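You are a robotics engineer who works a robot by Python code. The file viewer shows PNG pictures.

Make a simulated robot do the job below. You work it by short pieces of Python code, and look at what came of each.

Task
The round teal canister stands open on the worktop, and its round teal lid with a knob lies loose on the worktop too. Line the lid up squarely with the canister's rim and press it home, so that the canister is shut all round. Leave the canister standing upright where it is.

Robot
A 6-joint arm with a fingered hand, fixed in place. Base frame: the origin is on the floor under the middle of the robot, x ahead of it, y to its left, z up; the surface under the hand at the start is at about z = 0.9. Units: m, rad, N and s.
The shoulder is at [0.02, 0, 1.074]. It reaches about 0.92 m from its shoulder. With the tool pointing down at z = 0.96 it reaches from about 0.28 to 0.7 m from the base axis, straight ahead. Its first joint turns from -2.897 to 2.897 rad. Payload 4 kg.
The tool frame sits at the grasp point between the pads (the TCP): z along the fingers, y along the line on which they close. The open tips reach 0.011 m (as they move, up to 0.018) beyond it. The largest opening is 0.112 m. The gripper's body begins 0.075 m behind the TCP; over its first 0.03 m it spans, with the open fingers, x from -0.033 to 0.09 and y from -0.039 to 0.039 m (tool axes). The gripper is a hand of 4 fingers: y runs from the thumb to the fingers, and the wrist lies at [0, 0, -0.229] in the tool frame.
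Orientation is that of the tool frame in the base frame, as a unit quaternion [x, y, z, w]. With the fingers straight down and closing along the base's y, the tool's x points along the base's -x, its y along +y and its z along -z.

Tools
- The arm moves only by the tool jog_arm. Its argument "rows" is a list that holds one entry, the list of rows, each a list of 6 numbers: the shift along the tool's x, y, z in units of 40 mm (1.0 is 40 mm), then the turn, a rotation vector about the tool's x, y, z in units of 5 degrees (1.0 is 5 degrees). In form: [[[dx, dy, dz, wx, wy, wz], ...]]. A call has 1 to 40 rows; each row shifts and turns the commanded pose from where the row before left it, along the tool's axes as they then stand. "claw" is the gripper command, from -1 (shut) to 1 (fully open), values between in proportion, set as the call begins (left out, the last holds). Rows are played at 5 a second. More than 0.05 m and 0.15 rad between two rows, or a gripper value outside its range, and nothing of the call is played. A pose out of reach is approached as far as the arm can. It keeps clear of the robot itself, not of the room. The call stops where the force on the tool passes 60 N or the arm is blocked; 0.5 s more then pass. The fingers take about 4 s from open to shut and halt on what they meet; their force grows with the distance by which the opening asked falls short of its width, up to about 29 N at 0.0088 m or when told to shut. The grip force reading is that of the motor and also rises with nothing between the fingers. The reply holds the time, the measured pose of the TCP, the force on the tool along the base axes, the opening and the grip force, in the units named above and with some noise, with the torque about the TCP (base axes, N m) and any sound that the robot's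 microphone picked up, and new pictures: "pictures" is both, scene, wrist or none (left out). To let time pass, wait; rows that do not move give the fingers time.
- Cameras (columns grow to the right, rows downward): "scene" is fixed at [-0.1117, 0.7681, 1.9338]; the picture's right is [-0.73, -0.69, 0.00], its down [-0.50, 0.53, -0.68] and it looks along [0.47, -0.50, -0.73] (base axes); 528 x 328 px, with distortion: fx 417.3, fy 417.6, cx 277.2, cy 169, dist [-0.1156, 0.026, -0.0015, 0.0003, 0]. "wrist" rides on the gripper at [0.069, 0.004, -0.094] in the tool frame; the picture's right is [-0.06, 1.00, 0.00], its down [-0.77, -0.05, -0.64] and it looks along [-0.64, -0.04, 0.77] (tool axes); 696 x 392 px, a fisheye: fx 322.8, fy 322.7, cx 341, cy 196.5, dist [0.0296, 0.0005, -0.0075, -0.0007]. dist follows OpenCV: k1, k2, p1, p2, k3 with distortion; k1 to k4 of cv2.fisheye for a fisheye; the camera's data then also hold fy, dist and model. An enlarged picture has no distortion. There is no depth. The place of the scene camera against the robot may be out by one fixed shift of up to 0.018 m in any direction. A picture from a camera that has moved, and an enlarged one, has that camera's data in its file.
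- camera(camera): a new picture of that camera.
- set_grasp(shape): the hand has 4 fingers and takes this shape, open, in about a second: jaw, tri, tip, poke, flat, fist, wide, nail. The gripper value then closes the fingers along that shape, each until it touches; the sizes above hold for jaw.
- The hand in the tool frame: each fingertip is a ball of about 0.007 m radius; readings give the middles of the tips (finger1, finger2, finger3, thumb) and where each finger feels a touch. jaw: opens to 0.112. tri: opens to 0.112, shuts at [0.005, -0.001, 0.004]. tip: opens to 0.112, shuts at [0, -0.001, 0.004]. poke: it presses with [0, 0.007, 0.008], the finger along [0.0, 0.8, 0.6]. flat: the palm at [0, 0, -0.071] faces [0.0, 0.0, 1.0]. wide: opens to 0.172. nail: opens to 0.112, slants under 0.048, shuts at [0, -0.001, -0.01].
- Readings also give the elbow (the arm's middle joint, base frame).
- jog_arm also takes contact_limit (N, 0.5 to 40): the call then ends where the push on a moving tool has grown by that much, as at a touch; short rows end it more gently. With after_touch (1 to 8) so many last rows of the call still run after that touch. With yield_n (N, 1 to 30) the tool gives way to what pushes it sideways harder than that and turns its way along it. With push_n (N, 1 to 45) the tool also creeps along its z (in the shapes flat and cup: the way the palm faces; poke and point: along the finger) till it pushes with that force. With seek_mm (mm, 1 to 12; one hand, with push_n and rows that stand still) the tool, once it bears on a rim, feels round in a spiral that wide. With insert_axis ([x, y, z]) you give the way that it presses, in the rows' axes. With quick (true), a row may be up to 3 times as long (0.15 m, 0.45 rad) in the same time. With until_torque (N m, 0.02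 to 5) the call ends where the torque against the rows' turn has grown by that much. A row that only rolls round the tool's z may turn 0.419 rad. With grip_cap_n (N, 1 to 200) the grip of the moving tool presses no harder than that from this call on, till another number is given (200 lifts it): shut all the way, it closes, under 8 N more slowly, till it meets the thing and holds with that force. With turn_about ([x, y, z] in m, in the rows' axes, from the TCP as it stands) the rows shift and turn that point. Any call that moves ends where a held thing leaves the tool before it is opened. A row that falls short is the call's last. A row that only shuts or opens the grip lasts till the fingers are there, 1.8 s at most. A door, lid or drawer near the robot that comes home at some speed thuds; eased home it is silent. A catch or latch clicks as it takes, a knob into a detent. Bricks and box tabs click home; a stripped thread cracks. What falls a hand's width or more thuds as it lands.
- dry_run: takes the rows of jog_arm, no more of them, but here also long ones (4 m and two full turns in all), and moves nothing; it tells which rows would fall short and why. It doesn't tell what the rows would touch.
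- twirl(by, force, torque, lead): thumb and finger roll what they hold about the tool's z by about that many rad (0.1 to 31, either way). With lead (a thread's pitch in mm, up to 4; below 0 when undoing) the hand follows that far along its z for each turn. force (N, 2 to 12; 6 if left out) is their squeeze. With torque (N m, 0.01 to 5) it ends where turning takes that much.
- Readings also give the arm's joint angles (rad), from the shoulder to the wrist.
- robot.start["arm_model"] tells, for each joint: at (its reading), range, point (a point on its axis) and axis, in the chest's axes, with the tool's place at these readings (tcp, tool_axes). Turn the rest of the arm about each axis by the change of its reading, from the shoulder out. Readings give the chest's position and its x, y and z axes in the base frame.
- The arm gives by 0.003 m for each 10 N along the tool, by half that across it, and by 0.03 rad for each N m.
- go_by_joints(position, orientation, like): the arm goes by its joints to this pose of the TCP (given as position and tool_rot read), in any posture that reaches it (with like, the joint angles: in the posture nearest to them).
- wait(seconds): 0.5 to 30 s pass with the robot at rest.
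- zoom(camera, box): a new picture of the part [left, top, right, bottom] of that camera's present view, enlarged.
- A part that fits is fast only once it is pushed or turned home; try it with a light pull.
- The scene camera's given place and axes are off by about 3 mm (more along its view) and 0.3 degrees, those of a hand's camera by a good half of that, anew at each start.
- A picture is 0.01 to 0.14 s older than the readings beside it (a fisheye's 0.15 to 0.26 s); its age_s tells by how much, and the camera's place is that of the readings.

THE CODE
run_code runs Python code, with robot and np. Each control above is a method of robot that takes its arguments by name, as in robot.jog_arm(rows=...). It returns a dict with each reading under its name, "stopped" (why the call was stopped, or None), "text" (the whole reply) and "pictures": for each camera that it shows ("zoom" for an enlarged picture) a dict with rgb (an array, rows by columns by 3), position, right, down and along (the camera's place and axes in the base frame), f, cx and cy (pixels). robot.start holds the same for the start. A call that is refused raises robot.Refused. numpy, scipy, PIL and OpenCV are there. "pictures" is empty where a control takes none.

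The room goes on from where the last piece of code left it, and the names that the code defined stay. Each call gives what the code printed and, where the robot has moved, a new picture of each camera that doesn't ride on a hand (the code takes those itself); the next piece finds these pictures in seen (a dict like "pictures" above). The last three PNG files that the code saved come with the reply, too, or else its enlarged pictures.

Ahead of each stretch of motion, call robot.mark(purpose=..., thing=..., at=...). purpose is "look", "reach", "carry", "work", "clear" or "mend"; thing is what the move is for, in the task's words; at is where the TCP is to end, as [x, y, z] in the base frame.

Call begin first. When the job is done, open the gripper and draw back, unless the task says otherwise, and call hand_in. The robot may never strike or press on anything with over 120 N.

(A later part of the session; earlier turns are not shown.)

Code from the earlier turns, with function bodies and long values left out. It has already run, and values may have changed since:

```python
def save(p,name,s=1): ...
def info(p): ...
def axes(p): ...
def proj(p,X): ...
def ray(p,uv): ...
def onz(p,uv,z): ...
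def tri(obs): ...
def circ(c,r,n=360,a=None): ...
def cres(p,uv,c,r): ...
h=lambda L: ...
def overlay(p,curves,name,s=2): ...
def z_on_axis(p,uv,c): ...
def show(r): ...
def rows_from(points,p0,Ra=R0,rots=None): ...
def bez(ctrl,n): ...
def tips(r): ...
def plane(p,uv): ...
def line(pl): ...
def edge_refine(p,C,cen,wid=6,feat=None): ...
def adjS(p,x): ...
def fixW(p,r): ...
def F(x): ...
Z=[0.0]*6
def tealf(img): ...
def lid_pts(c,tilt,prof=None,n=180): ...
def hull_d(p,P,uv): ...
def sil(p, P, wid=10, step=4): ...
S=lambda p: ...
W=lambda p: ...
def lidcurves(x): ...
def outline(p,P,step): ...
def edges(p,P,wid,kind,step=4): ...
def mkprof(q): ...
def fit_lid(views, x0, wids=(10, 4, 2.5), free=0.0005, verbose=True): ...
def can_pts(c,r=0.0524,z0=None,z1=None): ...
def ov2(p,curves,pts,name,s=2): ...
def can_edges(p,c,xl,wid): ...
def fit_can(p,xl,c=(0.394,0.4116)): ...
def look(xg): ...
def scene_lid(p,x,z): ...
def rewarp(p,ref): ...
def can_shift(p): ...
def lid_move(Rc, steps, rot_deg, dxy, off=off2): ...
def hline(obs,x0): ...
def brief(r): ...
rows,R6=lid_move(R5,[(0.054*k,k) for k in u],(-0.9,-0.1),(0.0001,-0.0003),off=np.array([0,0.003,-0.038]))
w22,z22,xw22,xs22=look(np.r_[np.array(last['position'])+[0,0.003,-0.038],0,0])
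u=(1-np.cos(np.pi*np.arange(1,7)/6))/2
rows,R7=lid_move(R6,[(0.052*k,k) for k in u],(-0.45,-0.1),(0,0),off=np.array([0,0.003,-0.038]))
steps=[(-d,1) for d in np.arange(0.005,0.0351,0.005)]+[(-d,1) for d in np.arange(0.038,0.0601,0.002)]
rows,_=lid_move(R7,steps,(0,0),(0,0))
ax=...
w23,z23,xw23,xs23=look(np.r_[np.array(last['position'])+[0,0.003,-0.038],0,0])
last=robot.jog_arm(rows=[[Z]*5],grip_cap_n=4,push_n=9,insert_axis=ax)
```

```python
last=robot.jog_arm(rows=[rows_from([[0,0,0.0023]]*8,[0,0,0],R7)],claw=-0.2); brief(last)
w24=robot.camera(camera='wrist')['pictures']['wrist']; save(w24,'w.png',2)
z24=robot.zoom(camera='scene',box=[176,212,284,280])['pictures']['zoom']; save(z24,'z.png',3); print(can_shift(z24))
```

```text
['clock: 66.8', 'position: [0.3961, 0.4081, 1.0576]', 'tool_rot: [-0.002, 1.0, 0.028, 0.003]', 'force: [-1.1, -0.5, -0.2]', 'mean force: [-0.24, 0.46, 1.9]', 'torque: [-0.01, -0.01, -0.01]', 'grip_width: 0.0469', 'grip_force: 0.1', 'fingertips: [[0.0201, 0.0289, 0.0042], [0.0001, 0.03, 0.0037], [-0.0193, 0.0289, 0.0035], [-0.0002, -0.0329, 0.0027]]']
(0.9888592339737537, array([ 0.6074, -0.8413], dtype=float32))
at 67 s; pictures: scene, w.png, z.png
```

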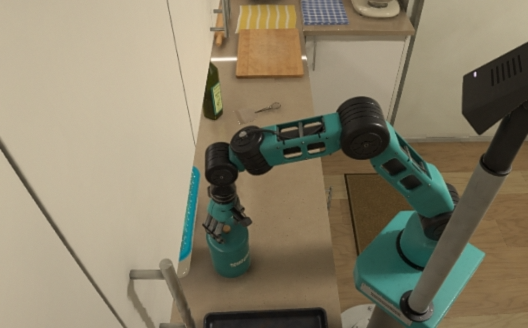

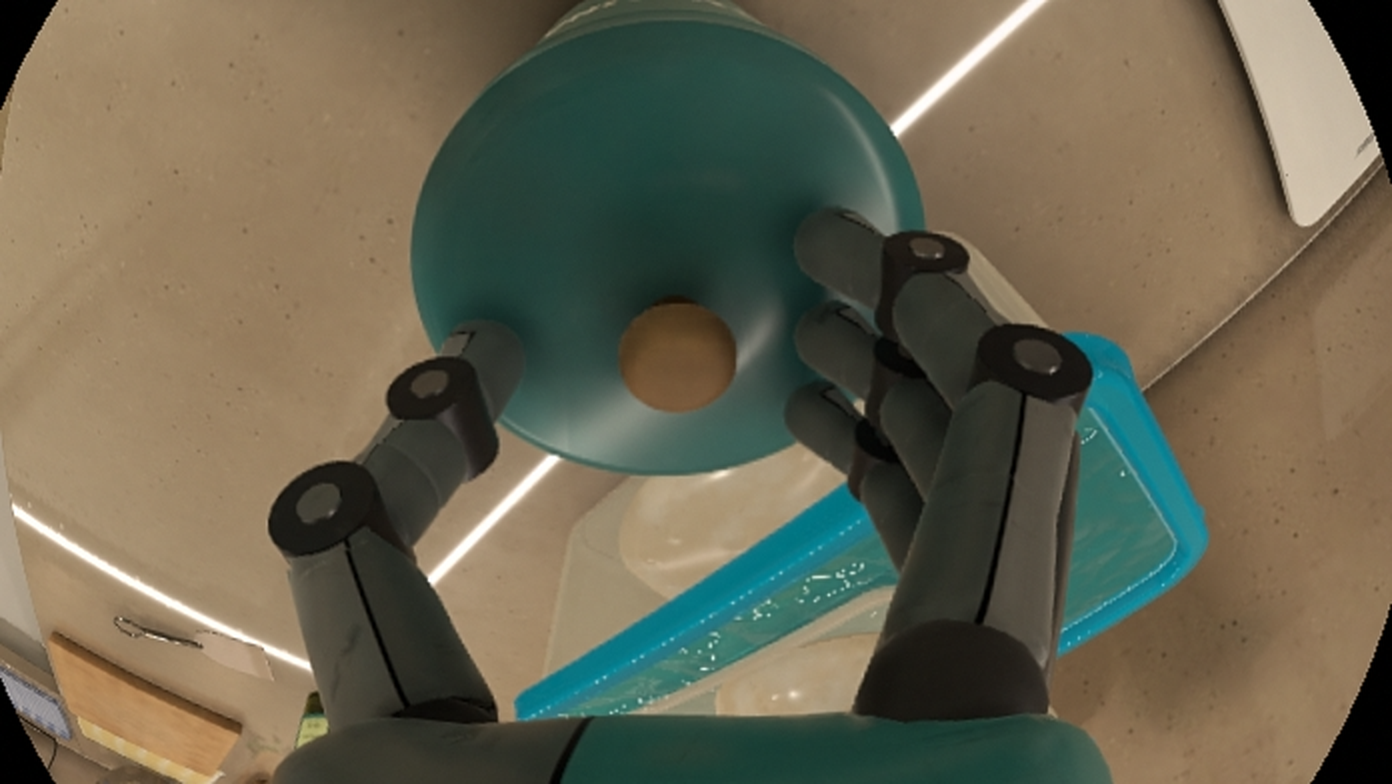

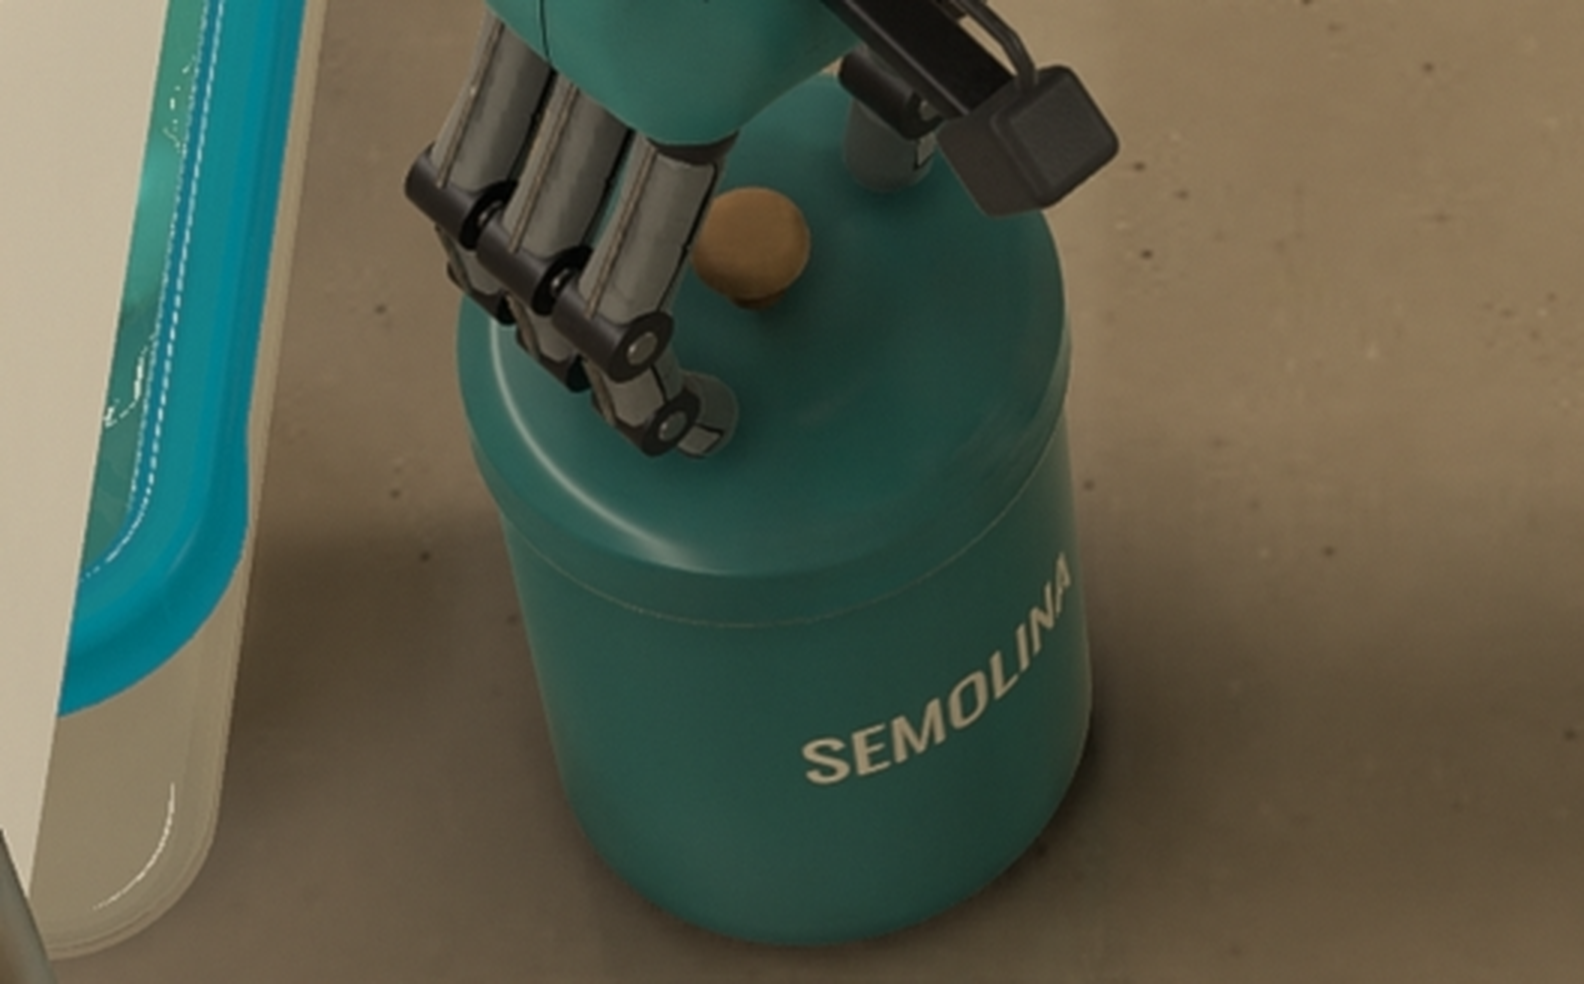

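```python
p0=np.array(last['position']); Pe=np.array([0.30,0.32,1.15])
robot.mark(purpose='clear',thing='draw back from the shut canister',at=Pe.tolist())
pts,u=bez([p0,p0+[0,0,0.06],p0+[-0.01,-0.01,0.075],Pe],11)
rows=rows_from(pts,p0,R7); d=robot.dry_run(rows=[rows])['text']; print(d); assert 'every row is in reach' in d
last=robot.jog_arm(rows=[rows],claw=1); brief(last)
zf=robot.zoom(camera='scene',box=[176,212,284,280])['pictures']['zoom']; save(zf,'z.png',3); print(can_shift(zf))
wf=robot.camera(camera='wrist')['pictures']['wrist']; c=proj(wf,[0.395,0.411,1.0])[0]
wfz=robot.zoom(camera='wrist',box=[int(c[0]-100),int(c[1]-100),int(c[0]+100),int(min(391,c[1]+100))])['pictures']['zoom']; save(wfz,'w.png',2)
xf,_=fit_lid([S(zf),W(wfz)],[0.395,0.411,1.021,0,0],wids=(10,5,3,2))
xfw,_=fit_lid([W(wfz)],np.r_[xf[:3]+xf[5:8],xf[3:5]],wids=(5,3,2)); fit_can(W(wfz),xfw,(0.395,0.411)); _=fit_can(S(zf),xf,(0.395,0.411))
```

```text
every row is in reach
fingertips at the last pose, as now bent (base frame): [[0.281, 0.35, 1.148], [0.3, 0.351, 1.148], [0.319, 0.35, 1.148], [0.3, 0.288, 1.146]]
['clock: 69.2', 'position: [0.2984, 0.3213, 1.1508]', 'tool_rot: [-0.001, 1.0, 0.029, 0.003]', 'force: [-0.6, -0.7, -0.4]', 'torque: [-0.01, -0.04, 0.01]', 'grip_width: 0.1119', 'grip_force: 0.0', 'fingertips: [[0.0196, 0.0626, 0.0049], [-0.0002, 0.0622, 0.0047], [-0.0193, 0.0634, 0.005], [0.0002, -0.0641, 0.0034]]']
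(0.9879330596430056, array([ 0.6103, -0.837 ], dtype=float32))
lid [0.395  0.4116 1.0217] tilt [-0.0973  0.0997] off [-0.0025 -0.0036  0.0018] rms px 0.4508823764338507 [(93, 53), (68, 65)]
lid [0.3925 0.408  1.0236] tilt [0.0457 0.0507] off [] rms px 0.4293547326153741 [(67, 66)]
can [0.3937 0.4087] 1.4405219923476213 210  lid-can [-0.0013 -0.0007]
can [0.3966 0.4098] 0.4813705914761651 136  lid-can [-0.0016  0.0018]
at 69 s; pictures: scene, z.png, w.png
```

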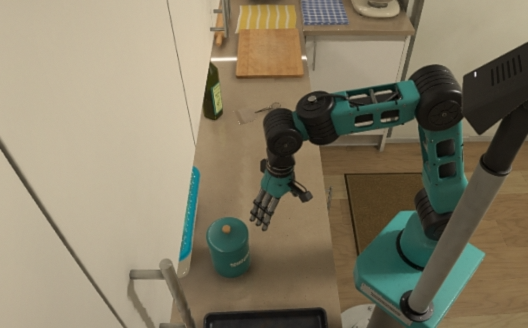

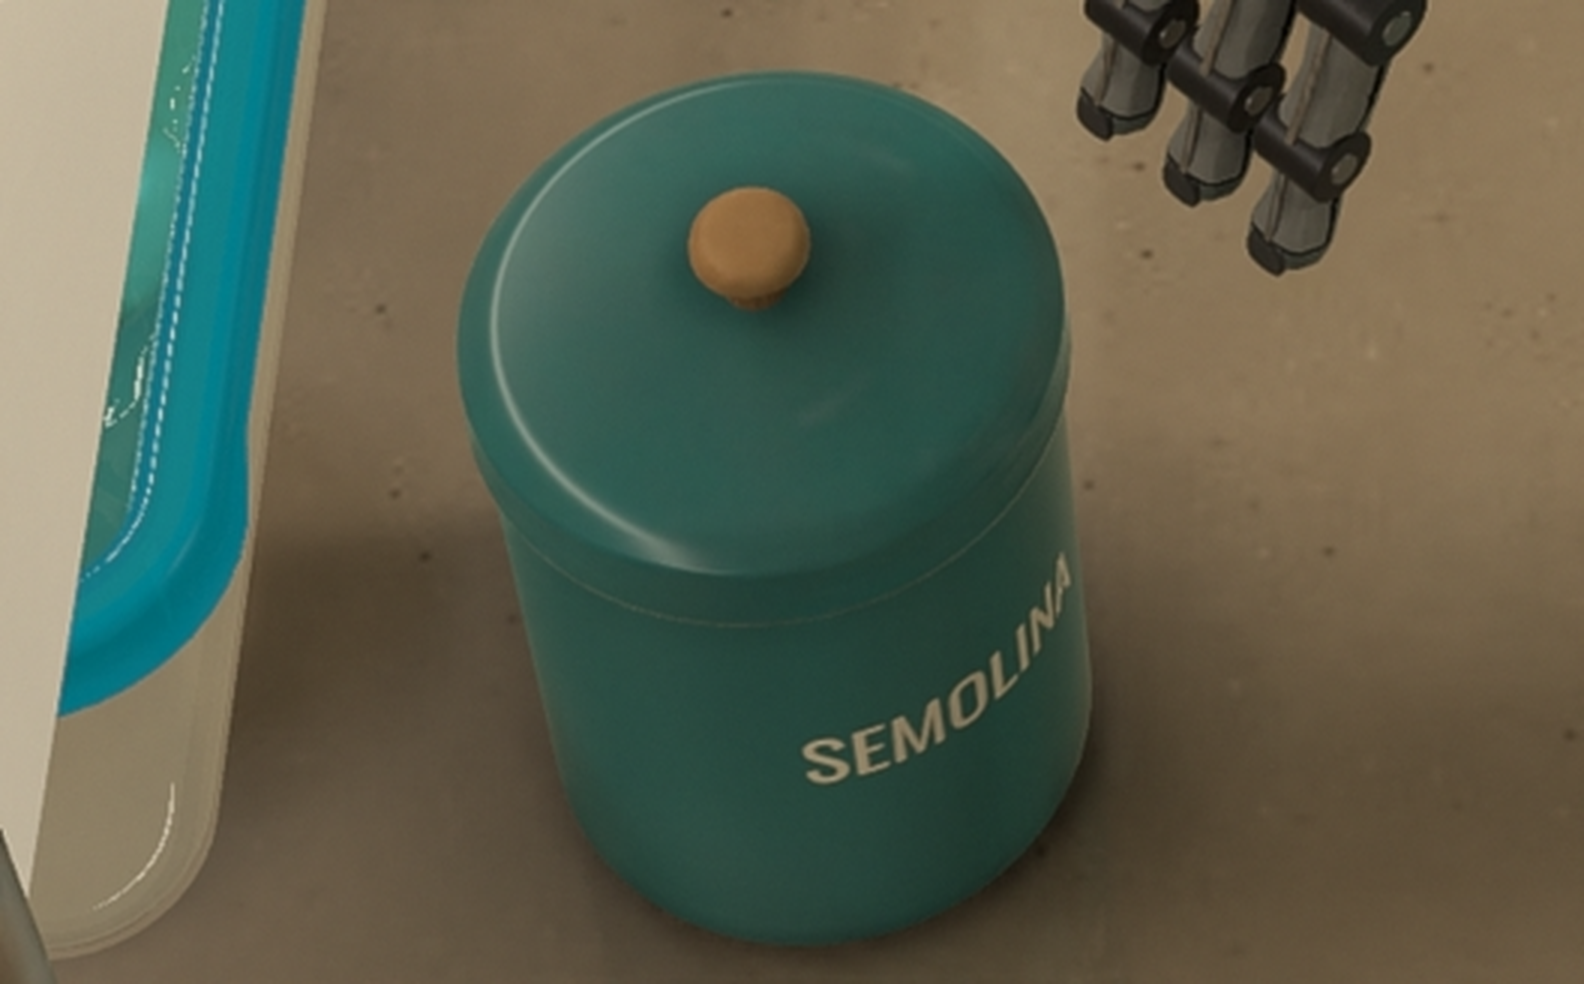

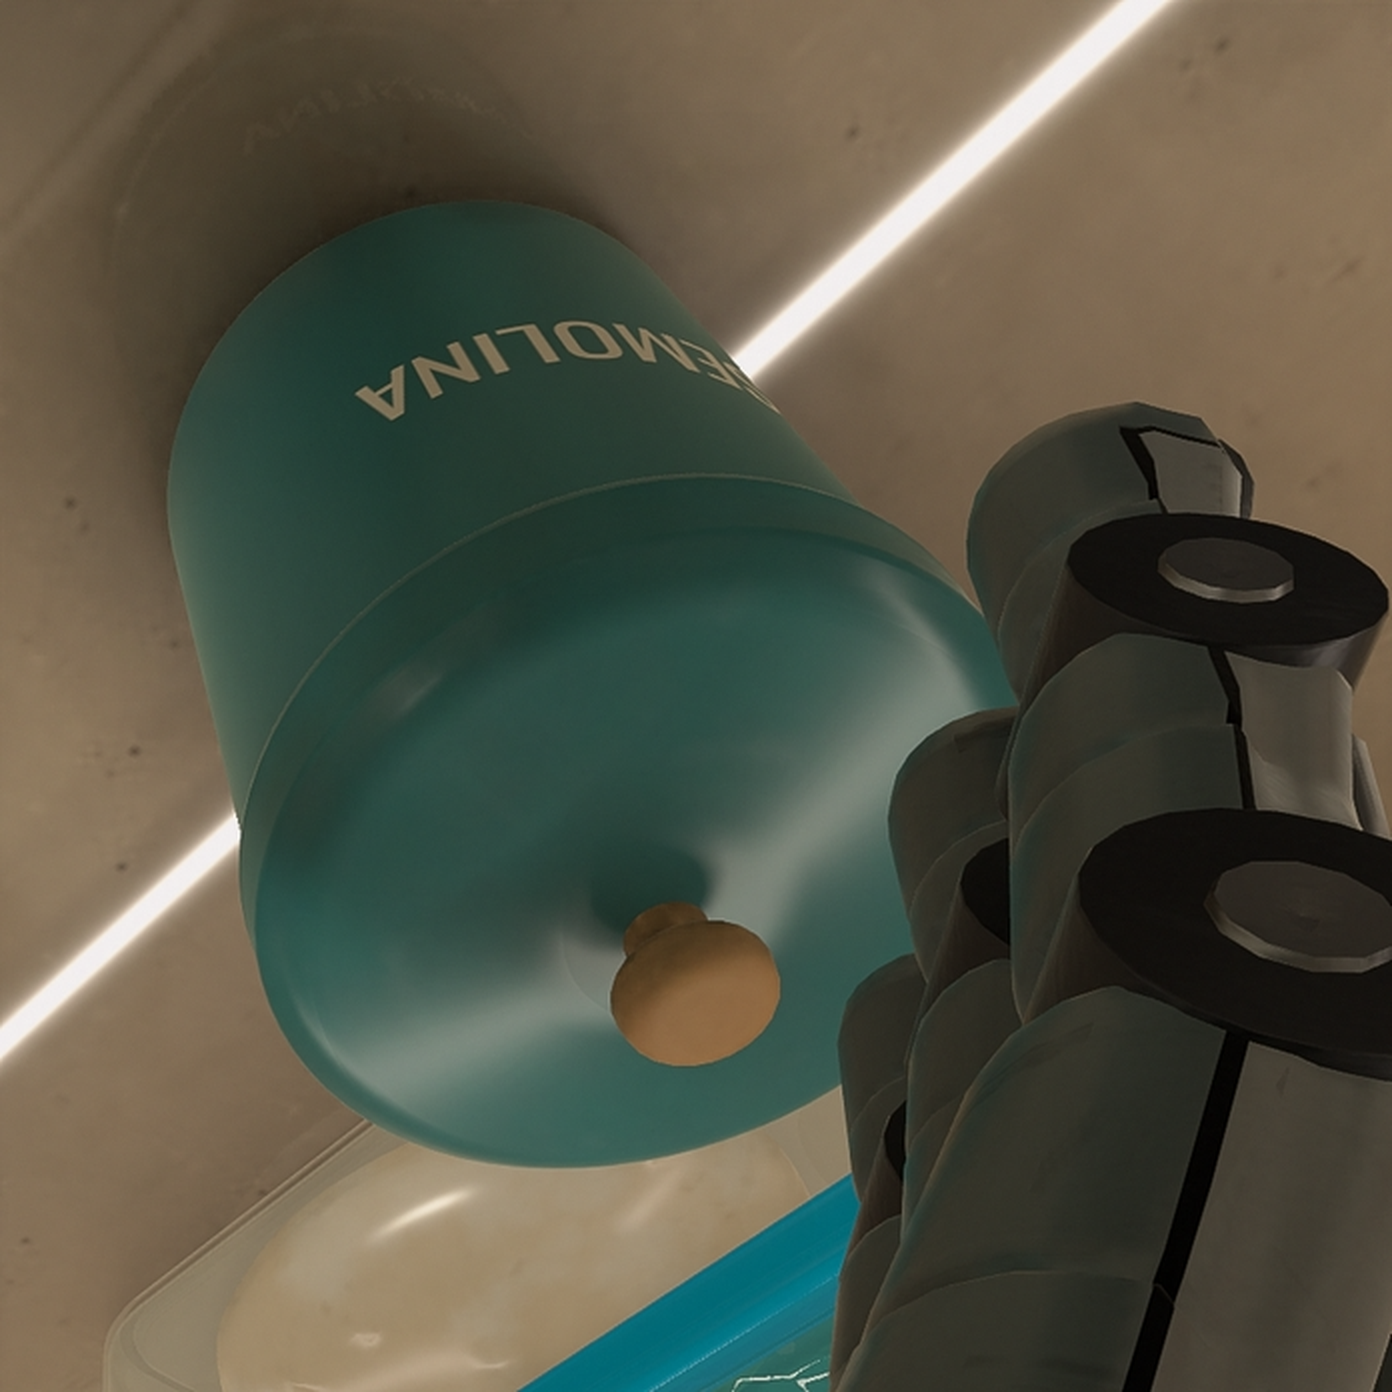

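Request:
hand_in()

```text
Handed in.
```

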